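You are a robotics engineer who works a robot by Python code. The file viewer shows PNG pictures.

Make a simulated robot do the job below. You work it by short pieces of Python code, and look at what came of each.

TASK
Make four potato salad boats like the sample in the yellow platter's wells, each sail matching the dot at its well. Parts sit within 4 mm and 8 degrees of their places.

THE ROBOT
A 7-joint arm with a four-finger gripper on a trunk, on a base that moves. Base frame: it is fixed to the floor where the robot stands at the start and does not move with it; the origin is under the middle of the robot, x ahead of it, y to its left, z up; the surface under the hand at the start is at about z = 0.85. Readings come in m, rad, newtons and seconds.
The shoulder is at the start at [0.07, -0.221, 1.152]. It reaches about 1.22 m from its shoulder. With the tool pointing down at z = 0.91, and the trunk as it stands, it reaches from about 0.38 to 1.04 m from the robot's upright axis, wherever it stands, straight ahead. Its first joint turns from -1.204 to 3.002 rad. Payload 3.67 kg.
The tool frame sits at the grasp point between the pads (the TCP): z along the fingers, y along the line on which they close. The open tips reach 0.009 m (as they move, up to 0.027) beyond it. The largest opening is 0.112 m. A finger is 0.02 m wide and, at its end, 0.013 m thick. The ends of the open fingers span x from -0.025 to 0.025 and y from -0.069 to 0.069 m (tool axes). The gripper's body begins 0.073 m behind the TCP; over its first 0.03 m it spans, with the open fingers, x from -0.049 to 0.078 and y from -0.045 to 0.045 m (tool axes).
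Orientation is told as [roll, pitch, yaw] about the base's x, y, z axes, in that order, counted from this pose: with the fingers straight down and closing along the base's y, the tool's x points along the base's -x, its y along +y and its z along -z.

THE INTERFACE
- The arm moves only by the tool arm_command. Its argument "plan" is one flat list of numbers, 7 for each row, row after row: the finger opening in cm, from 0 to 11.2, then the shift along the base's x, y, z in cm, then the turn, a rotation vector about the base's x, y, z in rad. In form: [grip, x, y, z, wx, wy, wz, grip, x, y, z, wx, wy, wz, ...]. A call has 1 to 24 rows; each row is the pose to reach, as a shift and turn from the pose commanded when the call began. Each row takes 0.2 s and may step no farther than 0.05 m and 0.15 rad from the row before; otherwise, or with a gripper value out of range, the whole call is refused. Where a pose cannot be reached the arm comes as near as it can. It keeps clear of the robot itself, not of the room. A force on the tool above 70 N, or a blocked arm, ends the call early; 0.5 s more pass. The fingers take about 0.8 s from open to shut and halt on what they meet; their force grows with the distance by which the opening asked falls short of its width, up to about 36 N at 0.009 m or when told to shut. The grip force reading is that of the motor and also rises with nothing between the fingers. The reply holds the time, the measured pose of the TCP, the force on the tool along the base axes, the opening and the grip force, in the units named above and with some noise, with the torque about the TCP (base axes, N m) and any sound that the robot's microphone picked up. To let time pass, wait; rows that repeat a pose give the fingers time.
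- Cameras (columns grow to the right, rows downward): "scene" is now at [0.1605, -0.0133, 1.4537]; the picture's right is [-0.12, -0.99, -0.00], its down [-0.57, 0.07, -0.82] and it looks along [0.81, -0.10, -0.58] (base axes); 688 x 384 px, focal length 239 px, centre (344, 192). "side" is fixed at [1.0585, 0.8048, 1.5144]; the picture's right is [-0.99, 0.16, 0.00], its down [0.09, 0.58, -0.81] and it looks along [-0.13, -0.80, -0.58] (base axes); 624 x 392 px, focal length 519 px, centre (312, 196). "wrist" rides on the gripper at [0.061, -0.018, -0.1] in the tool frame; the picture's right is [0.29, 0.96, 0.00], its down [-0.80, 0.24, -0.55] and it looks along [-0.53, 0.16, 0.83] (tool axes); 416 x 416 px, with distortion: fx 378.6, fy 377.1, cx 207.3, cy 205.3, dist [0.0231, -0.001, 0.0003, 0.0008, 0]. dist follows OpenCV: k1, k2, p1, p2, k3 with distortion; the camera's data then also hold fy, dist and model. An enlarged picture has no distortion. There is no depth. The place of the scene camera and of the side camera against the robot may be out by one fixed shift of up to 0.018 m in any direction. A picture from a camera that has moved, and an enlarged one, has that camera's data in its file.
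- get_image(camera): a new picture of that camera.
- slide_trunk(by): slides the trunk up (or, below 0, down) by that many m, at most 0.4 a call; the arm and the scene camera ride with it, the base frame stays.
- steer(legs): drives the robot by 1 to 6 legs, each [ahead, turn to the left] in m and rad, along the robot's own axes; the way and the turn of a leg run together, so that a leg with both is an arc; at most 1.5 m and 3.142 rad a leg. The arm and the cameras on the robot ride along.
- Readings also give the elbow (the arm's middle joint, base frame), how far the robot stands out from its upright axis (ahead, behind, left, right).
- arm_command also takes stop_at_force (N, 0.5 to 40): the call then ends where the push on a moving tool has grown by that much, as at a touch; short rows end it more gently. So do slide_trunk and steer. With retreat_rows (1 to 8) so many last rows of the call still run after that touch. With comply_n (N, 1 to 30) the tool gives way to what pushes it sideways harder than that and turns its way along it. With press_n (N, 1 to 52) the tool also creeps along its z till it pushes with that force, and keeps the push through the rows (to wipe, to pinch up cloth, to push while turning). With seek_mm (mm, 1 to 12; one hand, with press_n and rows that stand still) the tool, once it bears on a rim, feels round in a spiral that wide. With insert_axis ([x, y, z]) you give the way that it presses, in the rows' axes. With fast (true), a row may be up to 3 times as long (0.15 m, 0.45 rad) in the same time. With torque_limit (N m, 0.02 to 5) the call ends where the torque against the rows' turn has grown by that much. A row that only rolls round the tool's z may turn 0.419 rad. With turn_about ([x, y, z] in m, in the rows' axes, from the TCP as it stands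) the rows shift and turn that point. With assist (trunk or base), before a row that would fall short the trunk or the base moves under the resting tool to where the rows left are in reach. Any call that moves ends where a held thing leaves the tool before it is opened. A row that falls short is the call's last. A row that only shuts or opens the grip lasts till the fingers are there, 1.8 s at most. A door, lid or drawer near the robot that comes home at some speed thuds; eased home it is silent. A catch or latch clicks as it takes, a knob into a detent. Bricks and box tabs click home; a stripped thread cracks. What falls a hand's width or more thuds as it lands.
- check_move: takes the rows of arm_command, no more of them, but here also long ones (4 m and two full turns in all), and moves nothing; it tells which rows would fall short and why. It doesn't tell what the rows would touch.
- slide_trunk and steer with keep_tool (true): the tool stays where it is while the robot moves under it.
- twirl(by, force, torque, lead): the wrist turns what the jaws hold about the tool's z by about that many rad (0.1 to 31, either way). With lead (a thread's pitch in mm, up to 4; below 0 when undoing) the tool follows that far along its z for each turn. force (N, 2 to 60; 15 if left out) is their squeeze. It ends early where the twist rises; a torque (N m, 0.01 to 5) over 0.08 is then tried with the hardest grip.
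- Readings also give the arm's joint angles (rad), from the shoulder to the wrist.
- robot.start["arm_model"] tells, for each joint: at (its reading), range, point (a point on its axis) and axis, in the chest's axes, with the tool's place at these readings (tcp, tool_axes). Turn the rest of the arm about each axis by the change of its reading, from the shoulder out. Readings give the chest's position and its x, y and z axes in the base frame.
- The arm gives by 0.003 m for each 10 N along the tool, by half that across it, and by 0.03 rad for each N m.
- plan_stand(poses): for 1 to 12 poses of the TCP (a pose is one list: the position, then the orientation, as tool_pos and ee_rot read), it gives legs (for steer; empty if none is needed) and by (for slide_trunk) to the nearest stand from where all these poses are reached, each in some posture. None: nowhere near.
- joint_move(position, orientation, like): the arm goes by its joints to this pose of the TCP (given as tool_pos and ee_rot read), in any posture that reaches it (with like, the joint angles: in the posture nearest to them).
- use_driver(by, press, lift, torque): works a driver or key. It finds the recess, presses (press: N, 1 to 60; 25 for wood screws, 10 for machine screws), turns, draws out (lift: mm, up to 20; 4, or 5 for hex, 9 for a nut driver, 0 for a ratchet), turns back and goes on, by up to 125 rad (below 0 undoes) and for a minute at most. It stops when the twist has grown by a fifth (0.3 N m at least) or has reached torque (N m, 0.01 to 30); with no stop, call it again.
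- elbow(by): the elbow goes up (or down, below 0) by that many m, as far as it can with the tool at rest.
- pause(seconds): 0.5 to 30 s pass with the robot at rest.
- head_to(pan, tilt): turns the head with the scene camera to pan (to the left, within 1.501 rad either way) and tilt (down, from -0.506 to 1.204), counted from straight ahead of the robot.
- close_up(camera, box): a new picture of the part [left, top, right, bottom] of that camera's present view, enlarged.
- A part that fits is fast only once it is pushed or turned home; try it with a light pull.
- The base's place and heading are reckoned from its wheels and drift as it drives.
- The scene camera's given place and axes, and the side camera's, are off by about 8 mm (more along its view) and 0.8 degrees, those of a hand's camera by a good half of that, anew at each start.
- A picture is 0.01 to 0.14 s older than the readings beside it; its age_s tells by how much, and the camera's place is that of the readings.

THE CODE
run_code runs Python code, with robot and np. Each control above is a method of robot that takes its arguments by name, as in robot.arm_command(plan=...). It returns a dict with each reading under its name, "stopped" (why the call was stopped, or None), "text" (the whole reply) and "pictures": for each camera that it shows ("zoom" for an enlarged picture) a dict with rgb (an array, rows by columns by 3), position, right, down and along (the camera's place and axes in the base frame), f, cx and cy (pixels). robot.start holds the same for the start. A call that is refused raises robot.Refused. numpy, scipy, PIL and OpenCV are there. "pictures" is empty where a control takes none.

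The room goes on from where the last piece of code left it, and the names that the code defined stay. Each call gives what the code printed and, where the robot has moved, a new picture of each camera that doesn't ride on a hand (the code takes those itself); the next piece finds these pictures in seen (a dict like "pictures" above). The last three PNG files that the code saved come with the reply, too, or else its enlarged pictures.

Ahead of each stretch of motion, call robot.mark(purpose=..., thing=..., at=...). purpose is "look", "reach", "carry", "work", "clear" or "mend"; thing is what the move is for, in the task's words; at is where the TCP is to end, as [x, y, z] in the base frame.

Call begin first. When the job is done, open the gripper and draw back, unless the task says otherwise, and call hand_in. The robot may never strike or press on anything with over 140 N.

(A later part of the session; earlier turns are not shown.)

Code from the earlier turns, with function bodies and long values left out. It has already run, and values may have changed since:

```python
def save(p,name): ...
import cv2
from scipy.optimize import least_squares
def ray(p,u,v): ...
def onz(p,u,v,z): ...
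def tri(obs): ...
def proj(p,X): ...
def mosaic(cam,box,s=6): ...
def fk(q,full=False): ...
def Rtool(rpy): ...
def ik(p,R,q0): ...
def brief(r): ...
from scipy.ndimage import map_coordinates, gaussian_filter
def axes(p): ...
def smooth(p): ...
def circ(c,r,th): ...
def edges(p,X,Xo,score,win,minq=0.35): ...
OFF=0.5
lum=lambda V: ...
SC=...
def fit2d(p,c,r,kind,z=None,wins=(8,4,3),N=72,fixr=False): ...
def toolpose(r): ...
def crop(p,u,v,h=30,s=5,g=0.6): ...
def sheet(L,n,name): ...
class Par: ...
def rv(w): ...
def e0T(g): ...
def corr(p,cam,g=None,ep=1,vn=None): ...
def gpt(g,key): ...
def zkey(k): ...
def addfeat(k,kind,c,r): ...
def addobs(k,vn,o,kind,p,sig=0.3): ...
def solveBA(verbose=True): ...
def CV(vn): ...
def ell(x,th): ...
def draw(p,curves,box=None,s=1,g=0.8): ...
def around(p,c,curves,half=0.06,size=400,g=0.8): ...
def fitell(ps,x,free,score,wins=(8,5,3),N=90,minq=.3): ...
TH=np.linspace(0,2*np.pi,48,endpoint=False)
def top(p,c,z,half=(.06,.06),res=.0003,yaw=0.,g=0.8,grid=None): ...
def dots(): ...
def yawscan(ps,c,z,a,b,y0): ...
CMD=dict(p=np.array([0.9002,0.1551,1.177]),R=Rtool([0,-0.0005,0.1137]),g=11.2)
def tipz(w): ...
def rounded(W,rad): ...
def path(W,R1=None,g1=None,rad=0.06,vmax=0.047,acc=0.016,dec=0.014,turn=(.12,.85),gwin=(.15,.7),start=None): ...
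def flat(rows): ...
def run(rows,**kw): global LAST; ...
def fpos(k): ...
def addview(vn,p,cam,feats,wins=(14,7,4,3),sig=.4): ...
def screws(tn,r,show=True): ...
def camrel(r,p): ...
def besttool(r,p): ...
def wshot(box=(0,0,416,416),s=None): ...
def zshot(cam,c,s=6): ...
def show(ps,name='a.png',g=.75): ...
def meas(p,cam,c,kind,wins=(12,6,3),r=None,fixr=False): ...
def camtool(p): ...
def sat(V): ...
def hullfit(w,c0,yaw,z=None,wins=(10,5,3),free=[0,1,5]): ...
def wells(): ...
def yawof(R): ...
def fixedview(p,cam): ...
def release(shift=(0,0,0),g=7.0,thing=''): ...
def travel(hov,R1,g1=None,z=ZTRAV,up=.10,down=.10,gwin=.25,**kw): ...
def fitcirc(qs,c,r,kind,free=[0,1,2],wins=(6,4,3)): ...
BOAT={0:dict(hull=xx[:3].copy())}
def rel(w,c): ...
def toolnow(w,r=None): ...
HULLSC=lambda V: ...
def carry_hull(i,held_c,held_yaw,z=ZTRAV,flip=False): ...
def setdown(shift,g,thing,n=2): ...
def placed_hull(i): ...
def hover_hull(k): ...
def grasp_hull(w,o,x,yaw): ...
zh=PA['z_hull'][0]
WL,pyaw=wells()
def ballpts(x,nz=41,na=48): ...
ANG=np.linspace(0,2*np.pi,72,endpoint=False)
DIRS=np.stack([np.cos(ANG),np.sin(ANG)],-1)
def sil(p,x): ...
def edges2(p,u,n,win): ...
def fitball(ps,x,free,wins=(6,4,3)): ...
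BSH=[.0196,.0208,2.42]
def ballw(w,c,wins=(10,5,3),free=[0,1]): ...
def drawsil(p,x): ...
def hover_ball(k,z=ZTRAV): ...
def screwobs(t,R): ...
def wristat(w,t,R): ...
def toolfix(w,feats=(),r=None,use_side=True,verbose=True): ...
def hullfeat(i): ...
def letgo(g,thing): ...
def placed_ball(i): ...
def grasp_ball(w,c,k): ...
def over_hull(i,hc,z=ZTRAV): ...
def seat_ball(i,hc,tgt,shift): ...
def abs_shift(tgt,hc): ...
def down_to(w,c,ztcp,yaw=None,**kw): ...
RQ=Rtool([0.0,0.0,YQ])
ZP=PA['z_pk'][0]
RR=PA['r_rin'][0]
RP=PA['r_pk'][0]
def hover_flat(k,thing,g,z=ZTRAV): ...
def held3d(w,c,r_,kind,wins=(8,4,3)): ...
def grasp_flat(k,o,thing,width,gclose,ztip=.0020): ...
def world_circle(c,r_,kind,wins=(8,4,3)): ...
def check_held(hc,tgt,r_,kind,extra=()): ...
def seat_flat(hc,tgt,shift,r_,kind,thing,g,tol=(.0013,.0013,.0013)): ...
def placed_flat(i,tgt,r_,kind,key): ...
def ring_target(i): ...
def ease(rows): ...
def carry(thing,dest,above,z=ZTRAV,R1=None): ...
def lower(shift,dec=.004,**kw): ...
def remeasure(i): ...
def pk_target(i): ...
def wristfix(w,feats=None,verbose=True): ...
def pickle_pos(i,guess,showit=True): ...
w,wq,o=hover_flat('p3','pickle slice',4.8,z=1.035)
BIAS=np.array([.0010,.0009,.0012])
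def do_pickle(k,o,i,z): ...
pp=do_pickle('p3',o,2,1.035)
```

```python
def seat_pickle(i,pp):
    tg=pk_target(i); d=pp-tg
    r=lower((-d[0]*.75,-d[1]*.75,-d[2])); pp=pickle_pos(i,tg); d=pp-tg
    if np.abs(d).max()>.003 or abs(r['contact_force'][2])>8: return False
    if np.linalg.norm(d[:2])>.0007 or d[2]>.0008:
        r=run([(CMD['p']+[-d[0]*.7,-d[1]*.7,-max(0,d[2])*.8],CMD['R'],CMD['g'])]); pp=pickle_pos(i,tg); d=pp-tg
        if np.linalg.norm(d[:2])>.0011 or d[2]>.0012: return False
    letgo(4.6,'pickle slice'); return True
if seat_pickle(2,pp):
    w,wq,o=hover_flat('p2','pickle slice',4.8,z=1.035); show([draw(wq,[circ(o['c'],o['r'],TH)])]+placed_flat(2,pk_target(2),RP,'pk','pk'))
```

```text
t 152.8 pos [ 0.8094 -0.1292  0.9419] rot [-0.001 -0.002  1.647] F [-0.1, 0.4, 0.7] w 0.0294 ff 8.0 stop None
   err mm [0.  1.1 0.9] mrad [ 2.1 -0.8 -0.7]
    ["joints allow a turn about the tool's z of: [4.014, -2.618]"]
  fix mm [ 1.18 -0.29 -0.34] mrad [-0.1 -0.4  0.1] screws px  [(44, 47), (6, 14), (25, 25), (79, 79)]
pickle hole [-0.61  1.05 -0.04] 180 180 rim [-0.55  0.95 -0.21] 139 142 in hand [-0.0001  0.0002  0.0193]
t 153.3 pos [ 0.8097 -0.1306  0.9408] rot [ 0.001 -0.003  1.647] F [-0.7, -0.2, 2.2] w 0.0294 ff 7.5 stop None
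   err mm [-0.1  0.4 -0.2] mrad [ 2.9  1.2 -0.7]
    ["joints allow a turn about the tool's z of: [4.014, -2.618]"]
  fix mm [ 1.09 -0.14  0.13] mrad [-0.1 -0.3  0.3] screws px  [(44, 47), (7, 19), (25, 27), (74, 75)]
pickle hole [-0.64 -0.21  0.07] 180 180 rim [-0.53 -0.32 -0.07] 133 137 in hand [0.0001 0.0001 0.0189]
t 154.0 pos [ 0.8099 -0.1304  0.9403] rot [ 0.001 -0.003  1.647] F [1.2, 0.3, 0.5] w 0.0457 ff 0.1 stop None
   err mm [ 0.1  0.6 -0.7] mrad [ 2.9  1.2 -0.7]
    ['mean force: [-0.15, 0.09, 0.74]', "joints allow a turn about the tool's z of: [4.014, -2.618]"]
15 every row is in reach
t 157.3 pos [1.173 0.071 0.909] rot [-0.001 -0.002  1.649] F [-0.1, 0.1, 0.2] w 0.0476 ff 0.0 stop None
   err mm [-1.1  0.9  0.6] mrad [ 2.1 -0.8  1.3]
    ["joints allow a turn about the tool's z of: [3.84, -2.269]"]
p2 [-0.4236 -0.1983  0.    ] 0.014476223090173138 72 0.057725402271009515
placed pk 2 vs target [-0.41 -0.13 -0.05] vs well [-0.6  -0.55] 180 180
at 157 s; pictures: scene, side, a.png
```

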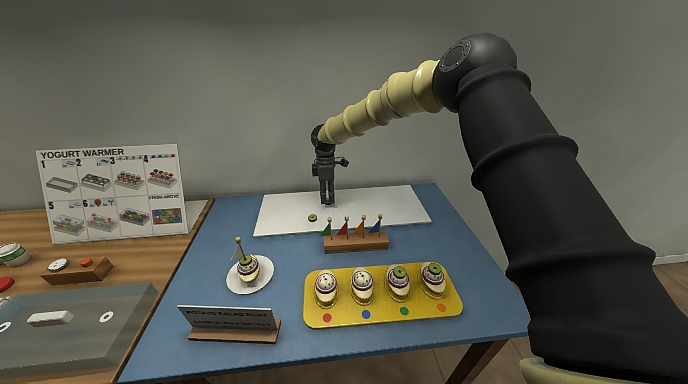

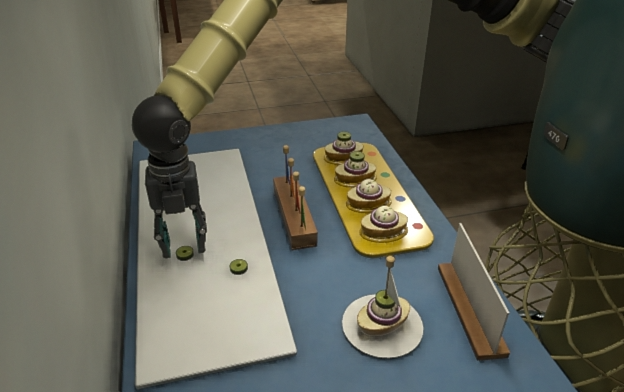

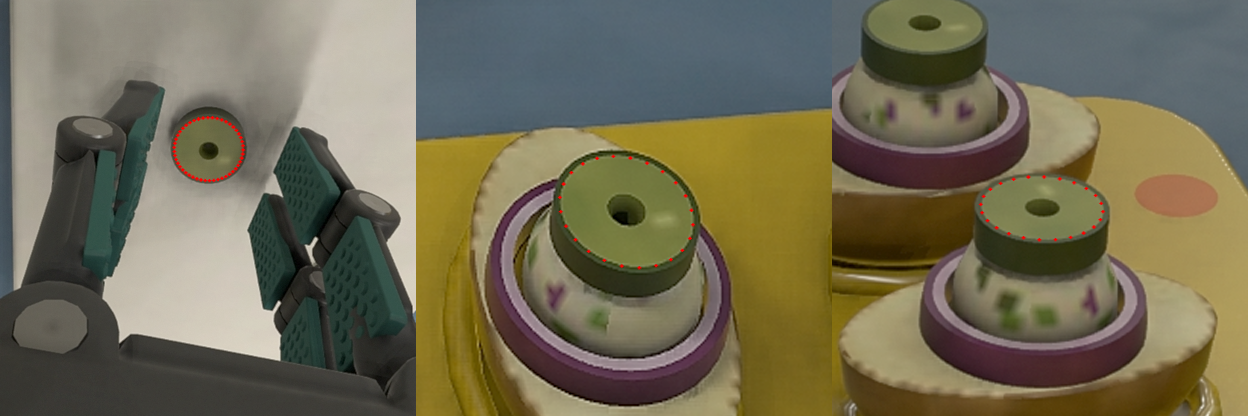

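```python
def seat_pickle(i,pp):
    tg=pk_target(i); d=pp-tg
    r=lower((-d[0]*.5,-d[1]*.5,-d[2]+.0002)); pp=pickle_pos(i,tg); d=pp-tg
    if np.abs(d).max()>.003 or abs(r['contact_force'][2])>8: return False
    if np.linalg.norm(d[:2])>.0008 or d[2]>.0010:
        r=run([(CMD['p']+[-d[0]*.6,-d[1]*.6,-max(0,d[2])*.7],CMD['R'],CMD['g'])]); pp=pickle_pos(i,tg); d=pp-tg
        if np.linalg.norm(d[:2])>.0011 or d[2]>.0012: return False
    letgo(4.6,'pickle slice'); return True
pp=do_pickle('p2',o,1,1.035)
if pp is not None and np.abs(pp-pk_target(1)-[0,0,.007]).max()<.004 and seat_pickle(1,pp):
    w,wq,o=hover_flat('p1','pickle slice',4.8,z=1.035); show([draw(wq,[circ(o['c'],o['r'],TH)])]+placed_flat(1,pk_target(1),RP,'pk','pk'))
```

```text
t 158.4 pos [1.1741 0.069  0.8897] rot [-0.001 -0.002  1.647] F [0.5, 0.0, 0.3] w 0.0476 ff 0.0 stop None
   err mm [ 0.5 -0.   0.7] mrad [ 2.1 -0.8 -0.7]
    ["joints allow a turn about the tool's z of: [4.014, -2.269]"]
rel [-0.0008 -0.0002  0.0194] 90 90 world [0.0841 0.5129 0.1089] tip over tray 2.2011299651599274
t 159.2 pos [1.1735 0.07   0.8883] rot [-0.001 -0.002  1.647] F [-0.4, -0.5, 0.0] w 0.0294 ff 8.3 stop None
   err mm [-0.1  1.  -0.7] mrad [ 2.1 -0.8 -0.7]
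    ['mean force: [0.04, 0.33, -0.06]', "joints allow a turn about the tool's z of: [4.014, -2.269]"]
held [-0.0006  0.0003  0.0199] 86 90 world [-0.8953  0.2365 -0.9422]
hc [-0.0001  0.0001  0.019 ]
17 every row is in reach
t 162.8 pos [ 0.8044 -0.0363  0.9471] rot [-0.001 -0.002  1.647] F [-0.2, -0.9, 0.1] w 0.0294 ff 8.2 stop None
   err mm [-0.2  0.9  0.1] mrad [ 2.1 -0.8 -0.7]
    ["joints allow a turn about the tool's z of: [3.142, -2.793]"]
  fix mm [ 0.99 -0.27  0.34] mrad [ 0.1 -0.3  0.1] screws px  [(46, 49), (3, 17), (24, 24), (90, 90)]
pickle hole [-0.83 -0.4   6.12] 180 180 rim [-0.72 -0.47  6.  ] 135 137 in hand [-0.0002  0.0002  0.0191]
t 163.7 pos [ 0.8054 -0.0382  0.9407] rot [-0.001 -0.002  1.649] F [-0.4, 0.1, 1.4] w 0.0294 ff 8.4 stop None
   err mm [ 0.4 -1.2 -0.4] mrad [ 2.1 -0.8  1.3]
    ["joints allow a turn about the tool's z of: [3.142, -2.793]"]
  fix mm [1.05 1.04 0.72] mrad [ 0.4 -0.3 -0.1] screws px  [(49, 52), (6, 15), (25, 27), (90, 90)]
pickle hole [ 0.15 -0.22  0.15] 180 180 rim [ 0.25 -0.31  0.06] 138 140 in hand [-0.0003  0.0002  0.0192]
t 164.3 pos [ 0.8057 -0.0384  0.9406] rot [-0.001 -0.002  1.649] F [-0.1, 0.5, -0.2] w 0.0461 ff 0.0 stop None
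   err mm [ 0.7 -1.4 -0.5] mrad [ 2.1 -0.8  1.3]
    ['mean force: [0.07, -0.02, 0.1]', "joints allow a turn about the tool's z of: [3.142, -2.793]"]
13 every row is in reach
t 167.3 pos [1.0781 0.1222 0.907 ] rot [ 0.001 -0.002  1.649] F [-0.4, -0.5, 0.1] w 0.0481 ff 0.1 stop None
   err mm [-0.3  1.5 -1.4] mrad [1.9 1.2 1.3]
    ["joints allow a turn about the tool's z of: [2.618, -2.443]"]
p1 [-0.3885 -0.183   0.    ] 0.014374375026752383 72 0.06208318125732793
placed pk 1 vs target [ 0.28 -0.3  -0.  ] vs well [ 1.88 -0.22] 180 180
at 167 s; pictures: scene, side, a.png
```

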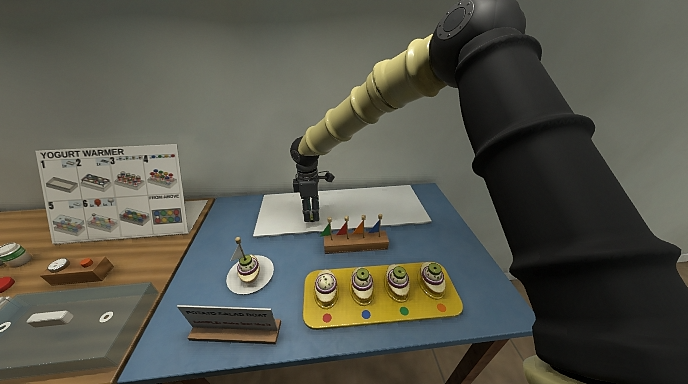

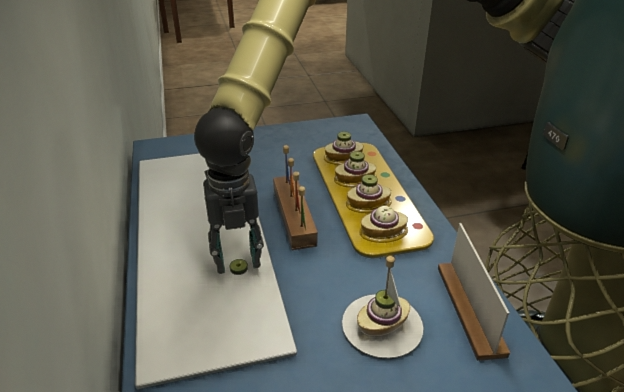

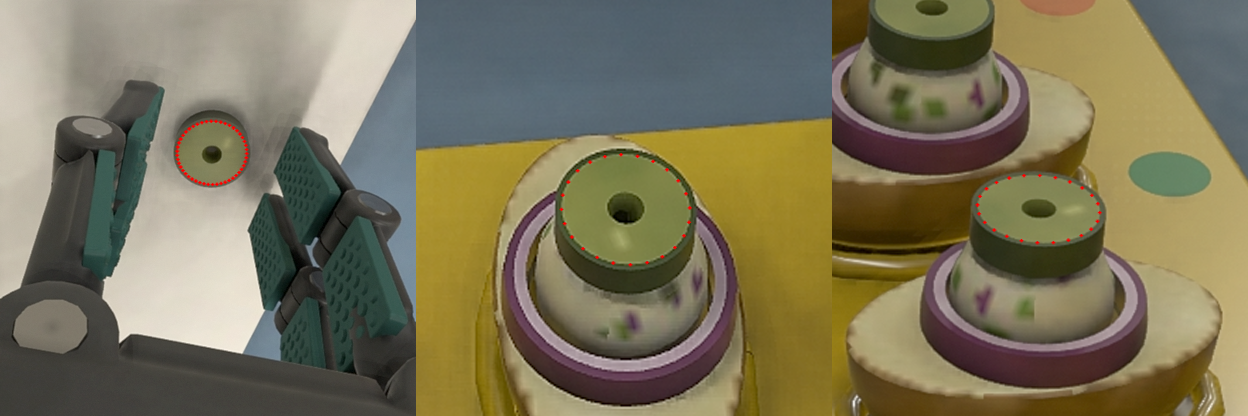

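```python
S1,D0c,W1=CV('S1'),CV('D0'),CV('W1')
PK={}
for n,o_ in dict(knobS=[(S1,98,393),(D0c,1591,762),(W1,1130,235)],hG=[(S1,659.5,388.5),(D0c,1060.5,546),(W1,257,151)],hR=[(S1,755.5,382.5),(D0c,1028,452.5),(W1,101.5,98)],hO=[(S1,850.5,376),(D0c,998.5,366)],hB=[(S1,945,370),(D0c,970.5,285.5)],
   kG=[(S1,645,269),(D0c,1061,338),(W1,190,220)],kR=[(S1,747.5,263),(D0c,1027,247.5)],kO=[(S1,849,257),(D0c,995.5,165)],kB=[(S1,950,250),(D0c,966,88)],
   tG=[(S1,585,369),(D0c,1086,574),(W1,358,202)],tR=[(S1,682,363),(D0c,1051,476),(W1,202,148)],tO=[(S1,779,356),(D0c,1019,386)],tB=[(S1,875,350),(D0c,989,301)],tS=[(S1,49.5,517),(D0c,1657,1041),(W1,1171,182.5)]).items():
    PK[n]=tri(o_)[0]; print(n,*tri(o_))
for k in 'GROB': d=PK['t'+k]-PK['h'+k]; print(k,'sail yaw',np.arctan2(d[1],d[0])-np.pi/2)
def knobcurves(c,ax=(0,0,1),r=.0063,h=.0062):
    ax=np.array(ax,float); ax/=np.linalg.norm(ax); return [circ(c+ax*h,r,TH[::2]),circ(c-ax*h,r,TH[::2]),circ(c-ax*.025,.002,TH[::6])]
L=[around(q,PK['knobS']-[0,0,.008],knobcurves(PK['knobS']),.024,400) for q in(S1,D0c,W1)]
L+=[around(q,PK['kG']-[0,0,.008],knobcurves(PK['kG'],PK['kG']-PK['hG']),.024,400) for q in(S1,D0c,W1)]
L+=[around(q,PK['hG'],[circ(PK['hG'],.003,TH[::3])],.012,400) for q in(S1,D0c,W1)]
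sheet(L,3,'a.png')
```

```text
knobS [0.8578 0.2761 0.9901] [0.0003 0.0001 0.0003]
hG [0.956  0.0471 0.8854] [0.0001 0.0002 0.0002]
hR [ 0.9598 -0.0029  0.8852] [0.0001 0.0001 0.0002]
hO [ 0.9636 -0.0526  0.8853] [0.0001 0.0001]
hB [ 0.9674 -0.1027  0.8851] [0. 0.]
kG [0.9557 0.0512 0.9685] [0.0002 0.0002 0.0002]
kR [0.9595 0.0015 0.9685] [0.0001 0.0001]
kO [ 0.9634 -0.0483  0.9683] [0.0001 0.0001]
kB [ 0.9674 -0.0983  0.9685] [0.0002 0.0002]
tG [0.953  0.0842 0.9037] [0.0002 0.0001 0.0001]
tR [0.9567 0.0346 0.9035] [0.0004 0.0004 0.0003]
tO [ 0.9609 -0.0149  0.9035] [0.0001 0.0001]
tB [ 0.9647 -0.0648  0.9035] [0.0004 0.0004]
tS [0.8447 0.3096 0.9268] [0.0002 0.0001 0.0001]
G sail yaw 0.07956310108782239
R sail yaw 0.0823602587777934
O sail yaw 0.0711620522634524
B sail yaw 0.07174118518538108
at 167 s; pictures: a.png
```

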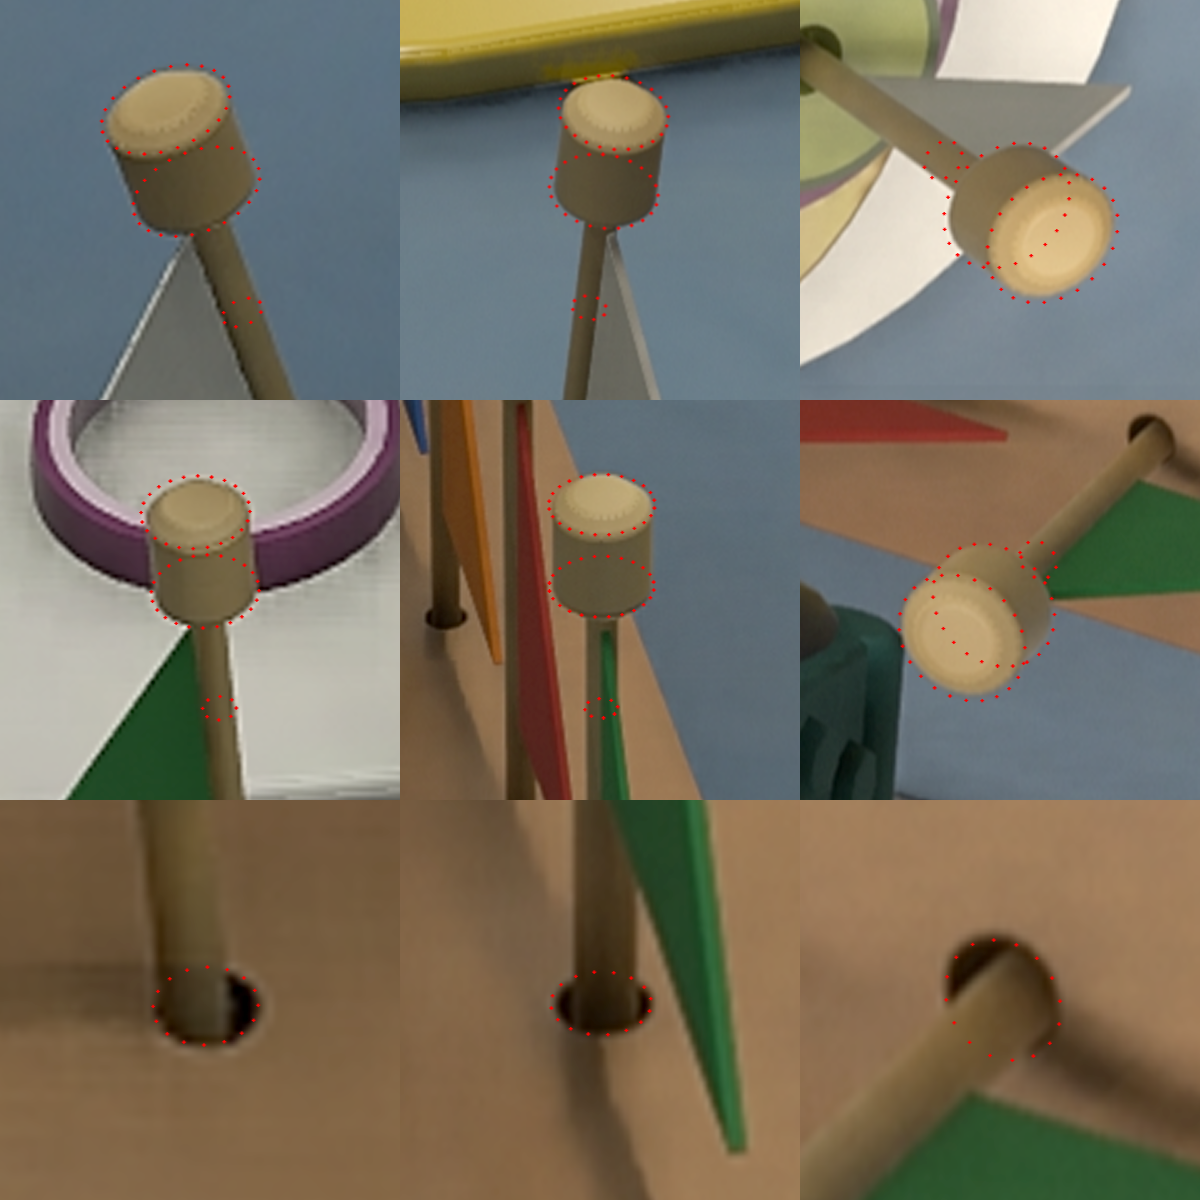

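```python
pp=do_pickle('p1',o,0,1.03)
ok=pp is not None and np.abs(pp-pk_target(0)-[0,0,.007]).max()<.004 and seat_pickle(0,pp); print(ok)
EX=np.array([np.cos(pyaw),np.sin(pyaw),0]); RG_=rv(-0.040*EX)@RQ; KT=np.array([.015,0,.0145])
def hover_sail(k,z=1.045):
    kn=PK['k'+k]; gp=kn-RG_@KT; hov=gp-RG_[:,2]*.028
    robot.mark(purpose='reach',thing={'G':'green','R':'red','O':'orange','B':'blue'}[k]+' sail',at=list(map(float,gp)))
    rows=ease(travel(hov-BIAS*.7,RG_,3.2,z=z,gwin=.35)); ck=robot.check_move(plan=flat(rows[:24]))['text']; print(len(rows),ck); assert 'every row' in ck
    r=run(rows); w=wshot(); t,R=toolnow(w); wq=wristat(w,t,R); dq=fixedview(zshot('side',kn),'side'); sq=fixedview(zshot('scene',kn),'scene')
    CU=knobcurves(kn,-RG_[:,2],.006,.006); print('knob in tool',R.T@(kn-t))
    return [draw(wq,CU),around(sq,kn+[0,0,.01],CU,.05,416),around(dq,kn+[0,0,.01],CU,.05,416)]
if ok:
    L=hover_sail('G',1.05); sheet(L+placed_flat(0,pk_target(0),RP,'pk','pk'),3,'a.png')
```

```text
t 168.3 pos [1.0781 0.1213 0.889 ] rot [-0.001 -0.002  1.647] F [0.2, 0.6, 0.4] w 0.0481 ff 0.1 stop None
   err mm [0.2 1.7 0. ] mrad [ 2.1 -0.8 -0.7]
    ["joints allow a turn about the tool's z of: [2.618, -2.443]"]
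rel [-0.0002  0.0001  0.0191] 90 90 world [-0.5078  0.3147 -0.2997] tip over tray 1.8806800688969185
t 168.9 pos [1.0783 0.1213 0.8894] rot [-0.001 -0.002  1.647] F [0.2, -0.4, 1.7] w 0.0291 ff 6.0 stop None
   err mm [0.4 1.7 0.4] mrad [ 2.1 -0.8 -0.7]
    ['mean force: [0.07, -0.52, 0.9]', "joints allow a turn about the tool's z of: [2.618, -2.443]"]
held [-0.0008  0.0003  0.0206] 85 88 world [-0.5556  0.895  -1.4819]
hc [-0.0001  0.0001  0.0191]
15 every row is in reach
t 172.1 pos [0.7968 0.0573 0.9482] rot [-0.001 -0.002  1.647] F [0.4, -0.3, 0.2] w 0.0291 ff 6.3 stop None
   err mm [0.2 1.3 1.1] mrad [ 2.1 -0.8 -0.7]
    ["joints allow a turn about the tool's z of: [2.269, -2.967]"]
  fix mm [ 1.06  0.01 -0.41] mrad [-0.2 -0.5  0.4] screws px  [(24, 24), (80, 80)]
pickle hole [-0.07  0.14  6.46] 180 180 rim [0.01 0.15 6.39] 134 135 in hand [-0.0003  0.0002  0.0194]
t 173.0 pos [0.7949 0.057  0.9412] rot [-0.001 -0.002  1.647] F [0.7, 0.6, 1.0] w 0.0291 ff 6.2 stop None
   err mm [-1.7  1.1  0.3] mrad [ 2.1 -0.8 -0.7]
    ["joints allow a turn about the tool's z of: [2.269, -2.967]"]
  fix mm [ 0.7  -0.23 -0.2 ] mrad [-0.2 -0.2  0.3] screws px  [(15, 24), (76, 76)]
pickle hole [-0.88 -0.42 -0.04] 180 180 rim [-0.75 -0.51 -0.2 ] 121 129 in hand [ 0.0003 -0.0002  0.0184]
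t 173.4 pos [0.7971 0.0576 0.9414] rot [-0.001 -0.002  1.649] F [-0.8, 0.4, -0.1] w 0.0291 ff 6.0 stop None
   err mm [0.  1.4 0.5] mrad [ 2.1 -0.8  1.3]
    ["joints allow a turn about the tool's z of: [2.269, -2.967]"]
  fix mm [ 0.53  0.01 -0.07] mrad [-0.1 -0.2  0.3] screws px  [(23, 23), (83, 83)]
pickle hole [0.26 0.41 0.14] 180 180 rim [ 0.34  0.33 -0.02] 133 135 in hand [-0.0001  0.0001  0.0191]
t 174.0 pos [0.7973 0.0575 0.9412] rot [ 0.001 -0.002  1.647] F [0.2, 0.3, 0.4] w 0.0454 ff 0.1 stop None
   err mm [0.2 1.3 0.3] mrad [ 1.9  1.2 -0.7]
    ['mean force: [0.18, -0.1, 0.37]', "joints allow a turn about the tool's z of: [2.269, -2.967]"]
True
10 every row is in reach
t 176.4 pos [0.9542 0.0688 1.009 ] rot [-0.003  0.039  1.652] F [0.0, -0.1, 0.3] w 0.0314 ff 0.0 stop None
   err mm [ 0.5  1.6 -0.5] mrad [ 1.2 -2.9  4.4]
    ["joints allow a turn about the tool's z of: [2.269, -2.618]"]
knob in tool [ 0.0157 -0.0005  0.0414]
placed pk 0 vs target [-0.6  -2.52  0.24] vs well [ 0.29 -2.94] 180 180
at 176 s; pictures: scene, side, a.png
```

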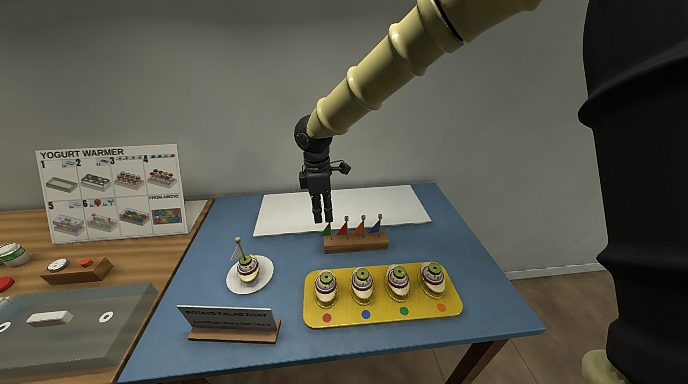

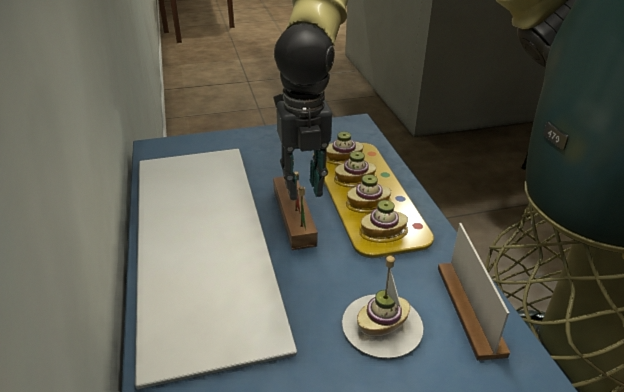

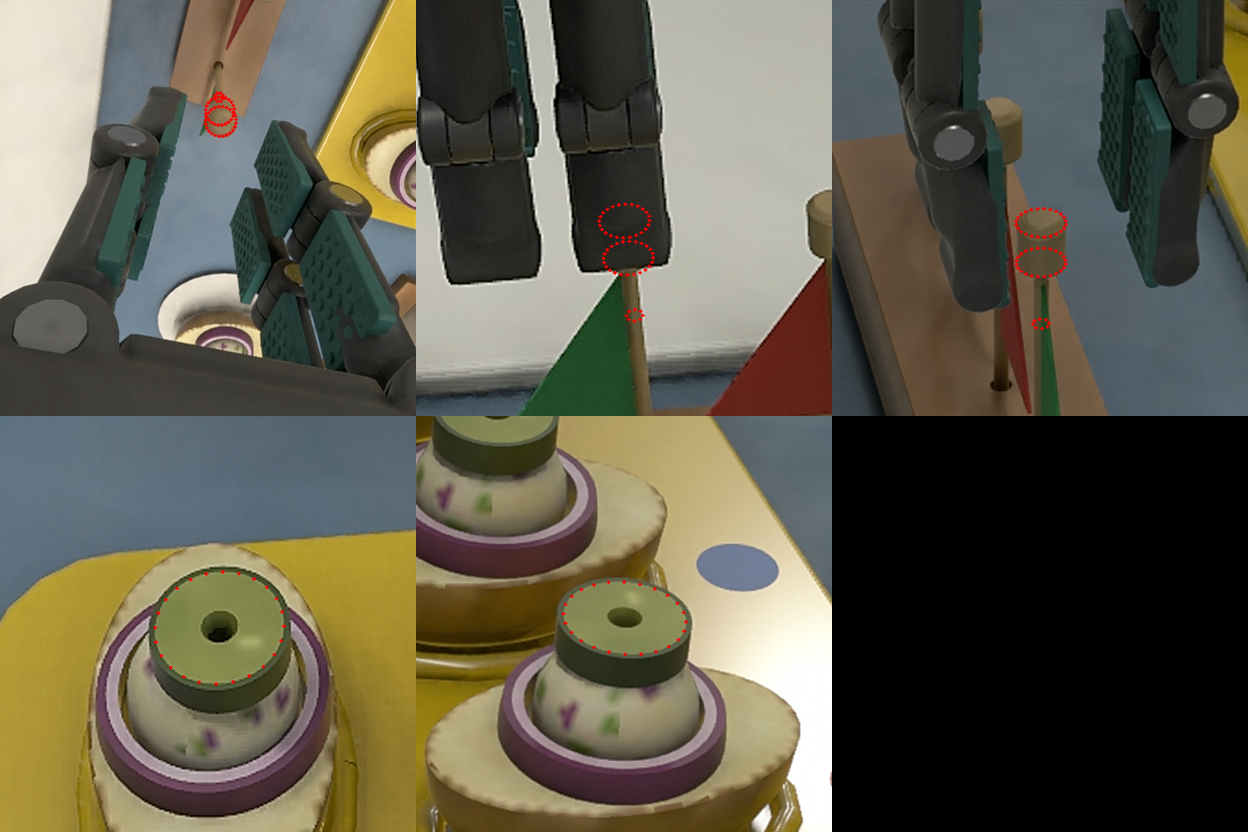

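```python
def circ3(x,r_,th):
    n=np.array([x[3],x[4],1.]); n/=np.linalg.norm(n); a=np.cross([0,1,0],n); a/=np.linalg.norm(a); b=np.cross(n,a)
    return x[:3]+r_*(np.outer(np.cos(th),a)+np.outer(np.sin(th),b))
def fittilt(ps,c,r_,score,wins=(6,4,2),N=120):
    x=np.r_[c,0,0.]; th=np.linspace(0,2*np.pi,N,endpoint=False)
    for win in wins:
        E=[edges(p,circ3(x,r_,th),circ3(x,r_*1.1,th),score,win,.45) for p in ps]
        f=lambda y:np.concatenate([((proj(p,circ3(y,r_,th[i]))-uv)*n).sum(1) for p,(i,uv,n) in zip(ps,E) if len(i)])
        x=least_squares(f,x,loss='cauchy',f_scale=.5,x_scale=[1e-3]*3+[.05]*2).x
    return x,int((np.abs(f(x))<1).sum()),len(f(x))
def survey(i,half=.05,size=500):
    c=np.r_[WL[i],.905]; sq=fixedview(zshot('scene',c),'scene'); dq=fixedview(zshot('side',c),'side'); CU=[]
    for key,r_ in(('pk',RP),('ring',RR)):
        x,n,m=fittilt([sq,dq],BOAT[i][key],r_,SC[key]); print(i,key,'vs well mm',np.round((x[:2]-WL[i])*1000,2),'z',round(x[2],4),'tilt deg',np.round(np.degrees(x[3:]),1),n,m); CU.append(circ3(x,r_,TH[::2])); BOAT[i][key]=x[:3].copy(); BOAT[i][key+'t']=x[3:].copy()
    y,*s3=fitell([sq,dq],[*BOAT[i]['hull'][:2],zh,.0462,.0282,pyaw],[0,1,5],HULLSC,wins=(5,3)); print('   hull outline vs well',np.round((y[:2]-WL[i])*1000,2),'yaw',round(np.degrees(y[5]-pyaw),1),s3)
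    return sq,dq,CU
for i in (3,2,1,0): sq,dq,CU=survey(i)
b=np.r_[BOAT[0]['ball']]
L=[]
for q in(sq,dq):
    a=around(q,b+[0,0,.012],[ballpts([*b,*BSH],21,24)[24*11:24*19:1]],.04,700); L.append(a)
L+= [around(q,b+[0,0,.012],[],.04,700) for q in(sq,dq)]
sheet(L[2:],2,'a.png')
for q in(sq,dq):
    u,_=sil(q,[*b,*BSH]); i_,uv=edges2(q,u,DIRS,8); print(np.round([[np.degrees(ANG[j]),((e-u[j])@DIRS[j])*np.linalg.norm(b-q['position'])/q['f']*1000] for j,e in zip(i_,uv) if abs(np.sin(ANG[j]))<.45],1).T)
```

```text
3 pk vs well mm [1.63 1.01] z 0.9223 tilt deg [0.4 0.7] 240 240
3 ring vs well mm [0.79 0.6 ] z 0.8985 tilt deg [0.1 0.3] 181 182
   hull outline vs well [-0.36  0.42] yaw -0.5 [80, 120, 0.783460130862495]
2 pk vs well mm [-0.56 -0.27] z 0.9223 tilt deg [0.1 0.2] 240 240
2 ring vs well mm [0.04 0.14] z 0.8985 tilt deg [0.1 0.2] 182 183
   hull outline vs well [0.34 0.36] yaw -0.2 [92, 138, 0.7761974451736977]
1 pk vs well mm [1.96 0.07] z 0.9224 tilt deg [0.  0.2] 240 240
1 ring vs well mm [1.21 0.46] z 0.8985 tilt deg [0.1 0.1] 183 183
   hull outline vs well [0.01 0.64] yaw -0.5 [94, 134, 0.7357293955564396]
0 pk vs well mm [ 0.32 -2.92] z 0.9225 tilt deg [-0.   0.2] 240 240
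0 ring vs well mm [ 1.58 -0.15] z 0.8986 tilt deg [-0.  0.] 185 186
   hull outline vs well [0.14 0.09] yaw -0.0 [92, 125, 0.6594396608567334]
[[  0.    5.   10.   15.   20.   25.  155.  160.  165.  170.  175.  180.  185.  190.  195.  200.  205.  335.  340.  345.  350.  355. ]
 [  1.6   0.9   0.2  -0.6  -1.   -1.9  -0.2   0.5   1.5   1.8   2.6   2.6   2.6   2.4   2.2   1.7  -3.3   1.6   1.9   2.2   2.2   2.3]]
[[  0.    5.   10.   15.   20.   25.  160.  165.  170.  175.  180.  185.  195.  200.  205.  335.  345.  350.  355. ]
 [  1.4   1.5   0.7  -1.    0.2  -0.5  -2.4  -1.2  -2.2  -0.9   1.    2.2   1.9   1.4   0.6   1.3   0.1   0.2   1.1]]
at 176 s; pictures: a.png
```

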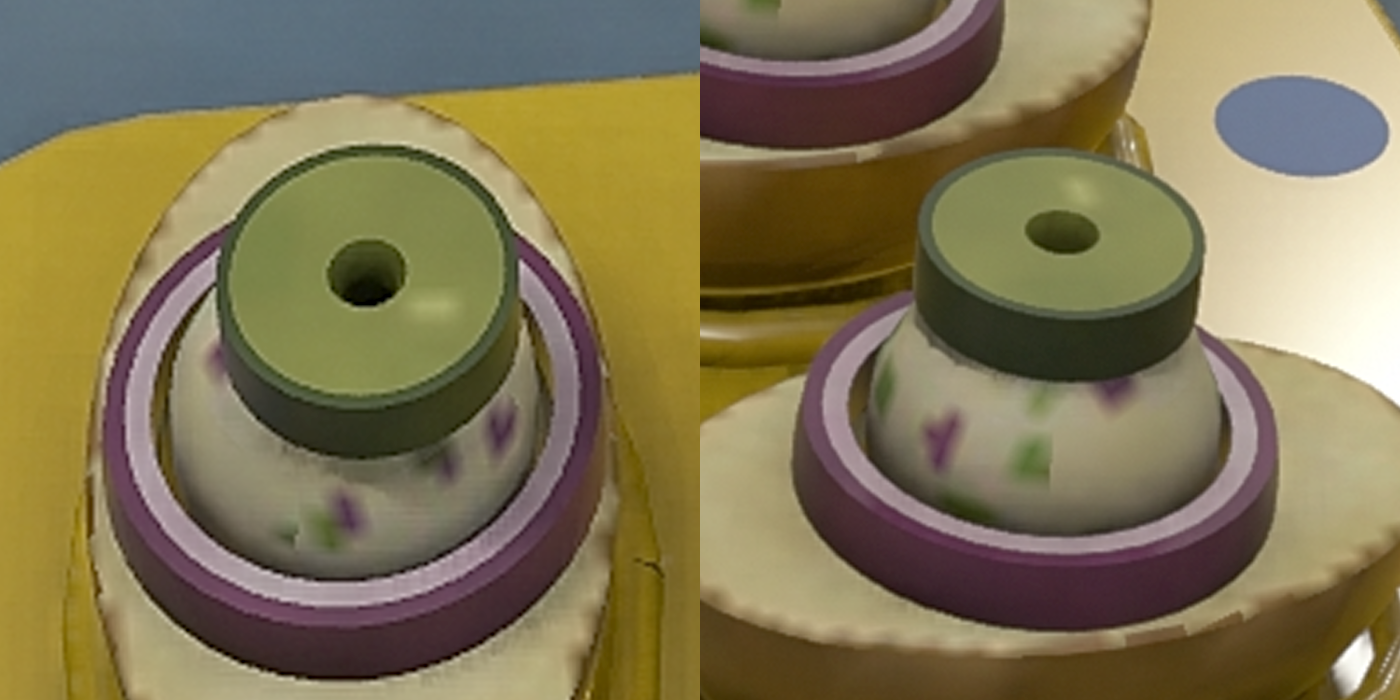

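```python
NAME={'G':'green sail','R':'red sail','O':'orange sail','B':'blue sail'}
def sail_views(kn,CU,half=.05):
    w=wshot(); t,R=toolnow(w); wq=wristat(w,t,R); dq=fixedview(zshot('side',kn),'side'); sq=fixedview(zshot('scene',kn),'scene')
    return [draw(wq,CU),around(sq,kn,CU,half,416),around(dq,kn,CU,half,416)],t,R
def down_sail(k):
    kn=PK['k'+k]; gp=kn-RG_@KT
    r=run(ease(path([gp-np.array([.0007,.0010,.0005])],acc=.012,dec=.006)))
    L,t,R=sail_views(kn,knobcurves(kn,-RG_[:,2],.006,.006)); print('knob in tool',R.T@(kn-t)); return r,L,R.T@(kn-t)
r,L,kt=down_sail('G')
if np.abs(kt-KT).max()<.003 and np.abs(r['contact_force']).max()<3:
    r=run([(CMD['p'],CMD['R'],0.6)]); L2,t,R=sail_views(PK['kG'],[]); L+=L2; print(R.T@(PK['kG']-t),r['torque'])
sheet(L,3,'a.png')
```

```text
t 177.5 pos [0.9541 0.0662 0.983 ] rot [-0.003  0.039  1.652] F [0.1, 0.0, 0.2] w 0.0314 ff 0.1 stop None
   err mm [0.3 0.5 1.1] mrad [ 1.2 -2.9  4.4]
    ["joints allow a turn about the tool's z of: [2.269, -2.618]"]
knob in tool [ 0.0147 -0.0004  0.0148]
t 178.3 pos [0.9531 0.0654 0.9823] rot [-0.003  0.039  1.652] F [-0.3, 0.4, 0.1] w 0.0127 ff 18.4 stop None
   err mm [-0.7 -0.3  0.4] mrad [ 1.2 -2.9  4.4]
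    ['mean force: [-0.21, 0.03, 0.1]', "joints allow a turn about the tool's z of: [2.269, -2.618]"]
[ 0.0141 -0.0019  0.0146] [-0.01, -0.02, 0.01]
at 178 s; pictures: scene, side, a.png
```

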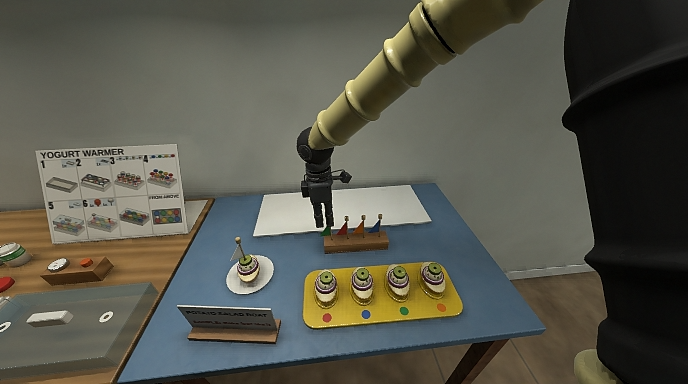

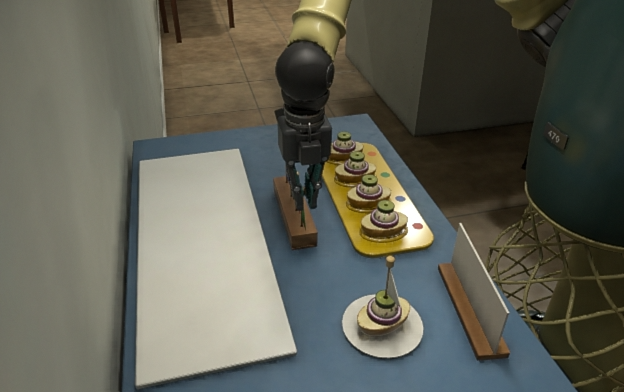

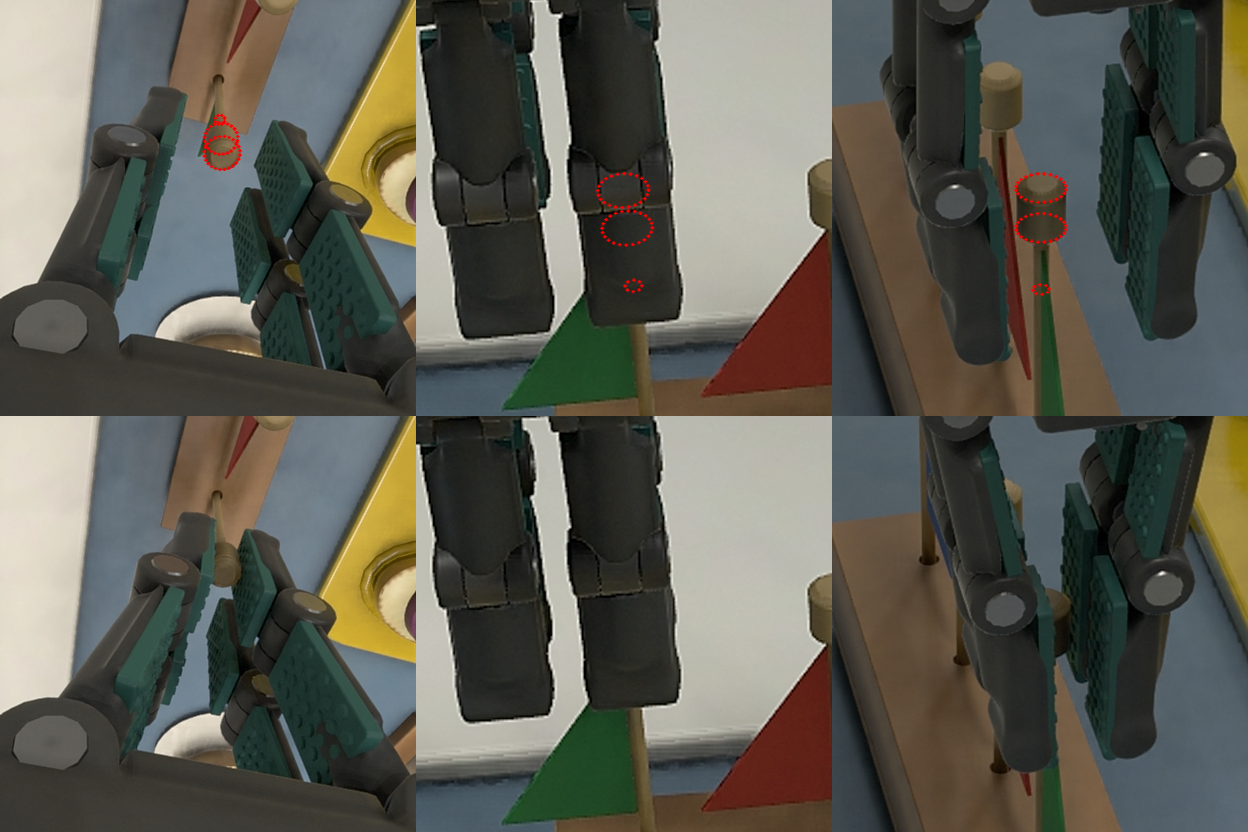

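```python
LP=0.1185; ZK=0.9224+0.0731
def carry_sail(k,i,aim=None,above=.008):
    aim=BOAT[i]['pk'][:2] if aim is None else aim
    p0=CMD['p'].copy(); dest=np.r_[aim,ZK]-RQ@KT-BIAS; hov=dest.copy(); hov[2]=0.9224+above+LP+KT[2]-BIAS[2]
    zt=max(1.078,hov[2]+.014); up=p0-RG_[:,2]*(zt-p0[2]); mid=np.r_[up[0]-.075,up[1]+(hov[1]-up[1])*.28,zt]
    robot.mark(purpose='carry',thing=NAME[k],at=list(map(float,dest)))
    rows=ease(path([up,mid,[hov[0],hov[1],zt],hov],RQ,rad=[(.05,.035),(.035,.05),(.04,.013)],vmax=.042,acc=.012,dec=.009,turn=(.25,.8)))
    ck=robot.check_move(plan=flat(rows[:24]))['text']; print(len(rows),ck); assert 'every row' in ck
    return run(rows)
r=carry_sail('G',2); i=2
c=BOAT[i]['pk']+[0,0,.035]; dq=fixedview(zshot('side',c),'side'); sq=fixedview(zshot('scene',c),'scene'); w=wshot(); t,R=wristfix(w); wq=wristat(w,t,R); wz=wshot((165,30,269,134))
kn=t+R@KT; CU=[np.array([kn+R[:,2]*s for s in np.arange(.02,.125,.01)])]
sheet([cv2.resize(draw(wristat(wz,t,R),CU),(550,550)),around(sq,c,CU,.06,550),around(dq,c,CU,.06,550)],3,'a.png'); print(kn)
```

```text
13 every row is in reach
t 181.5 pos [ 0.808  -0.1148  1.0633] rot [-0.001  0.004  1.651] F [0.7, 0.6, 0.2] w 0.0127 ff 18.3 stop None
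   err mm [-0.3  1.3  1.1] mrad [-3.9 -1.3  3.3]
    ["joints allow a turn about the tool's z of: [3.316, -2.618]"]
  fix mm [ 1.02  0.48 -0.01] mrad [ 0.3 -0.8  0.3] screws px  [(13, 29), (9, 16), (11, 16), (87, 87), (90, 90)]
[ 0.8104 -0.1295  1.0486]
at 181 s; pictures: scene, side, a.png
```

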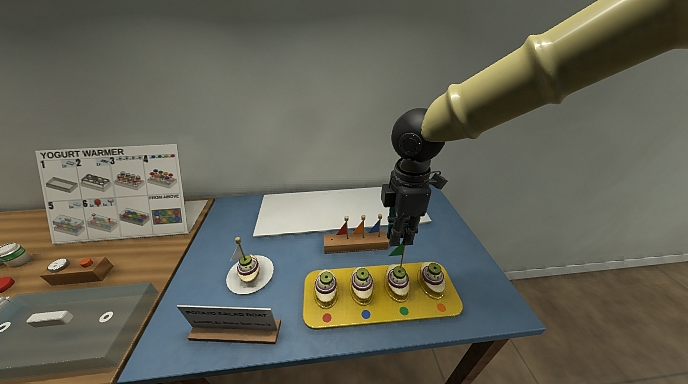

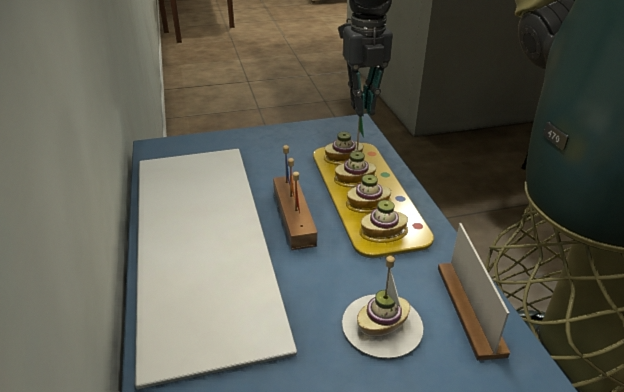

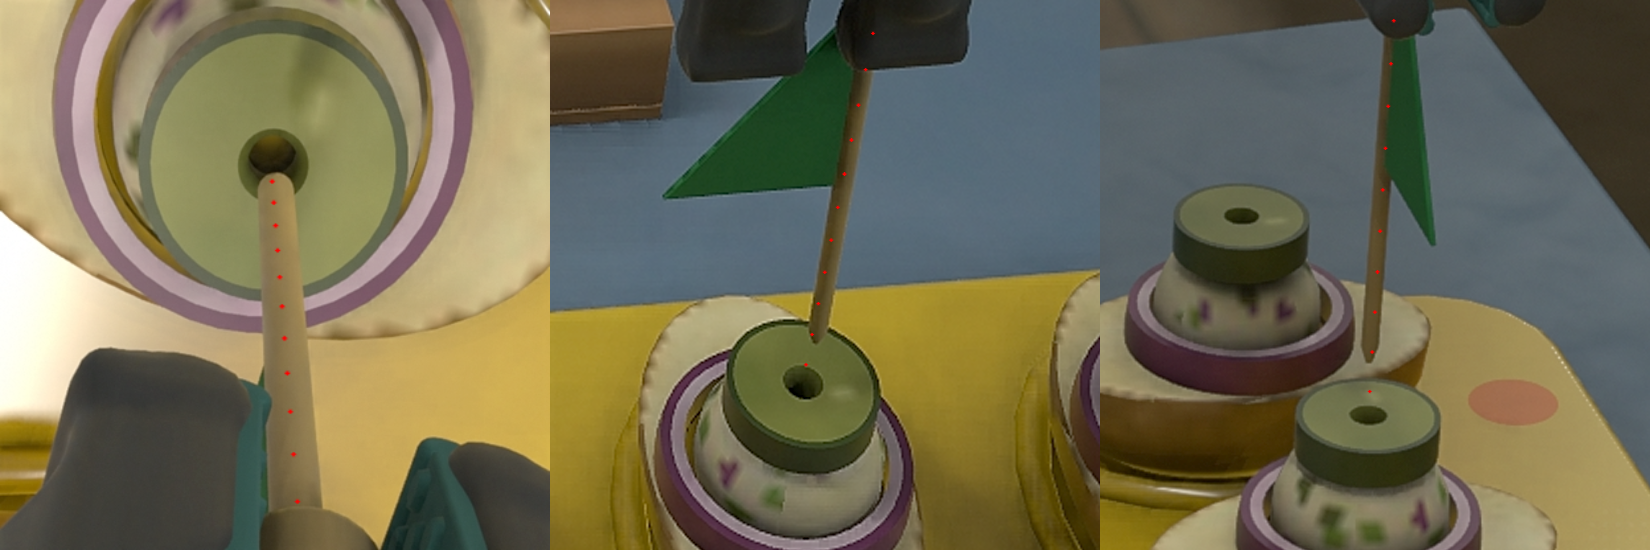

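```python
def shaftfit(qs,x,zr,z0,rad=.00195,wins=(9,5,3),sides=None):
    "line x=[x0,y0,sx,sy] at height z0"
    x=np.array(x,float); zs_=np.linspace(*zr,30); line=lambda x:np.stack([x[0]+x[2]*(zs_-z0),x[1]+x[3]*(zs_-z0),zs_],-1)
    for win in wins:
        E=[]
        for q in qs:
            X=line(x); u=proj(q,X); d=u[-1]-u[0]; n=np.array([d[1],-d[0]])/np.linalg.norm(d); rp=rad*q['f']/((X-q['position'])@q['along'])
            sc=max(1,rp.mean()/6); s=np.arange(-win*sc,win*sc+.01,.25); im=smooth(q); G=0
            for sg in(-1,1):
                V=[]
                for e in(-1.2,1.2):
                    P=u[:,None,:]+(s[None,:]+sg*(rp[:,None]+e))[...,None]*n
                    V.append(np.stack([map_coordinates(im[...,c],[P[...,1]-OFF,P[...,0]-OFF],order=1,mode='nearest') for c in range(3)],-1))
                G=G+np.sqrt(np.linalg.norm(V[0]-V[1],axis=-1))
            G=gaussian_filter(G,(1.5,1)); k=G.argmax(1); ok=(k>0)&(k<len(s)-1)
            E.append((ok,u+s[k][:,None]*n,n,sc))
        f=lambda y:np.concatenate([((proj(q,line(y))-uv)@n)[ok]/sc for q,(ok,uv,n,sc) in zip(qs,E)]+[y[2:]/.1])
        x=least_squares(f,x,loss='cauchy',f_scale=.5,x_scale=[1e-3,1e-3,.02,.02]).x
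    r_=f(x)[:-2]; return x,int((np.abs(r_)<1).sum()),len(r_),line(x)
def sailtip(qs,guess):
    "outer corner of the sail by its colour"
    obs=[]
    for q,name in qs:
        u=proj(q,guess)[0]; u2=proj(q,guess+np.array([.0008,-.009,.005]))[0]; im=q['rgb'].astype(float); col=np.median(im[int(u2[1])-1:int(u2[1])+2,int(u2[0])-1:int(u2[0])+2].reshape(-1,3),0)
        nrm=lambda a:a/(np.linalg.norm(a,axis=-1,keepdims=True)+1e-6)
        m=((nrm(im)@nrm(col))>.988).astype(np.uint8); _,lab=cv2.connectedComponents(m); yy,xx=np.nonzero(lab==lab[int(u2[1]),int(u2[0])]); d=(u-u2)/np.linalg.norm(u-u2)
        near=np.hypot(xx-u[0],yy-u[1])<30; s=(xx*d[0]+yy*d[1])[near]; j=s>s.max()-1.2; obs.append((q,xx[near][j].mean()+.5+d[0],yy[near][j].mean()+.5+d[1]))
    return tri(obs),obs
def pickstate(i,showit=True,depth=0.):
    w=wshot(); t,R=wristfix(w,verbose=False); kn=t+R@KT; zt=kn[2]-0.112; c=np.r_[BOAT[i]['pk'][:2],max(zt,.9224)+.022]
    dq=fixedview(zshot('side',c),'side'); sq=fixedview(zshot('scene',c),'scene'); wz=wshot((165,30,269,134)); wq=wristat(wz,t,R)
    z0=.9224; zr=(max(zt+.008,z0+.004),kn[2]-.066); x,n,m,X=shaftfit([sq,dq,wq],[kn[0],kn[1],0,0],zr,z0)
    x2,n2,m2,_=shaftfit([sq,dq],x,zr,z0,wins=(4,3))
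    print('shaft at slice top vs slice',np.round((x[:2]-BOAT[i]['pk'][:2])*1000,2),'vs ball hole',np.round((x[:2]-BOAT[i]['hole'][:2])*1000,2),'lean mrad',np.round(x[2:]*1000,1),n,m,'| fixed only',np.round((x2[:2]-BOAT[i]['pk'][:2])*1000,2),np.round(x2[2:]*1000,1),'| knob',kn,'vs slice',np.round((kn[:2]-BOAT[i]['pk'][:2])*1000,2))
    if showit: sheet([cv2.resize(draw(wq,[X[::3]]),(500,500)),around(sq,c,[X[::3]],.05,500),around(dq,c,[X[::3]],.05,500)],3,'a.png')
    return x,kn,sq,dq
x,kn,sq2,dq2=pickstate(2,False)
def unzoom(q,c,half,size,u,v):
    u0=proj(q,c)[0]; h=int(half*q['f']/np.linalg.norm(np.array(c)-q['position'])); return q,int(u0[0])-h+u*2*h/size,int(u0[1])-h+v*2*h/size
tp,e=tri([unzoom(sq,c,.06,550,816-550,344),unzoom(dq,c,.06,550,1369-1100,363)]); print('point',tp,e,kn[2]-tp[2])
st,e=tri([unzoom(sq,c,.06,550,663-550,198),unzoom(dq,c,.06,550,1434-1100,246)]); d=st[:2]-(x[:2]+x[2:]*(st[2]-.9224)); print('sail tip',st,e,'yaw',np.arctan2(d[1],d[0])-np.pi/2,pyaw)
```

```text
shaft at slice top vs slice [ 0.36 -1.26] vs ball hole [ 0.22 -1.03] lean mrad [-5.  24.7] 90 90 | fixed only [ 0.37 -1.21] [-3.2 24.9] | knob [ 0.8104 -0.1295  1.0486] vs slice [-0.1  0.7]
point [ 0.8107 -0.1312  0.9351] [0. 0.] 0.11345500756818105
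sail tip [ 0.8082 -0.0939  0.9847] [0.0001 0.0001] yaw 0.06515151699901955 0.07687520815999305
at 181 s; pictures: 557_zoom.png, 559_zoom.png, 560_zoom.png
```

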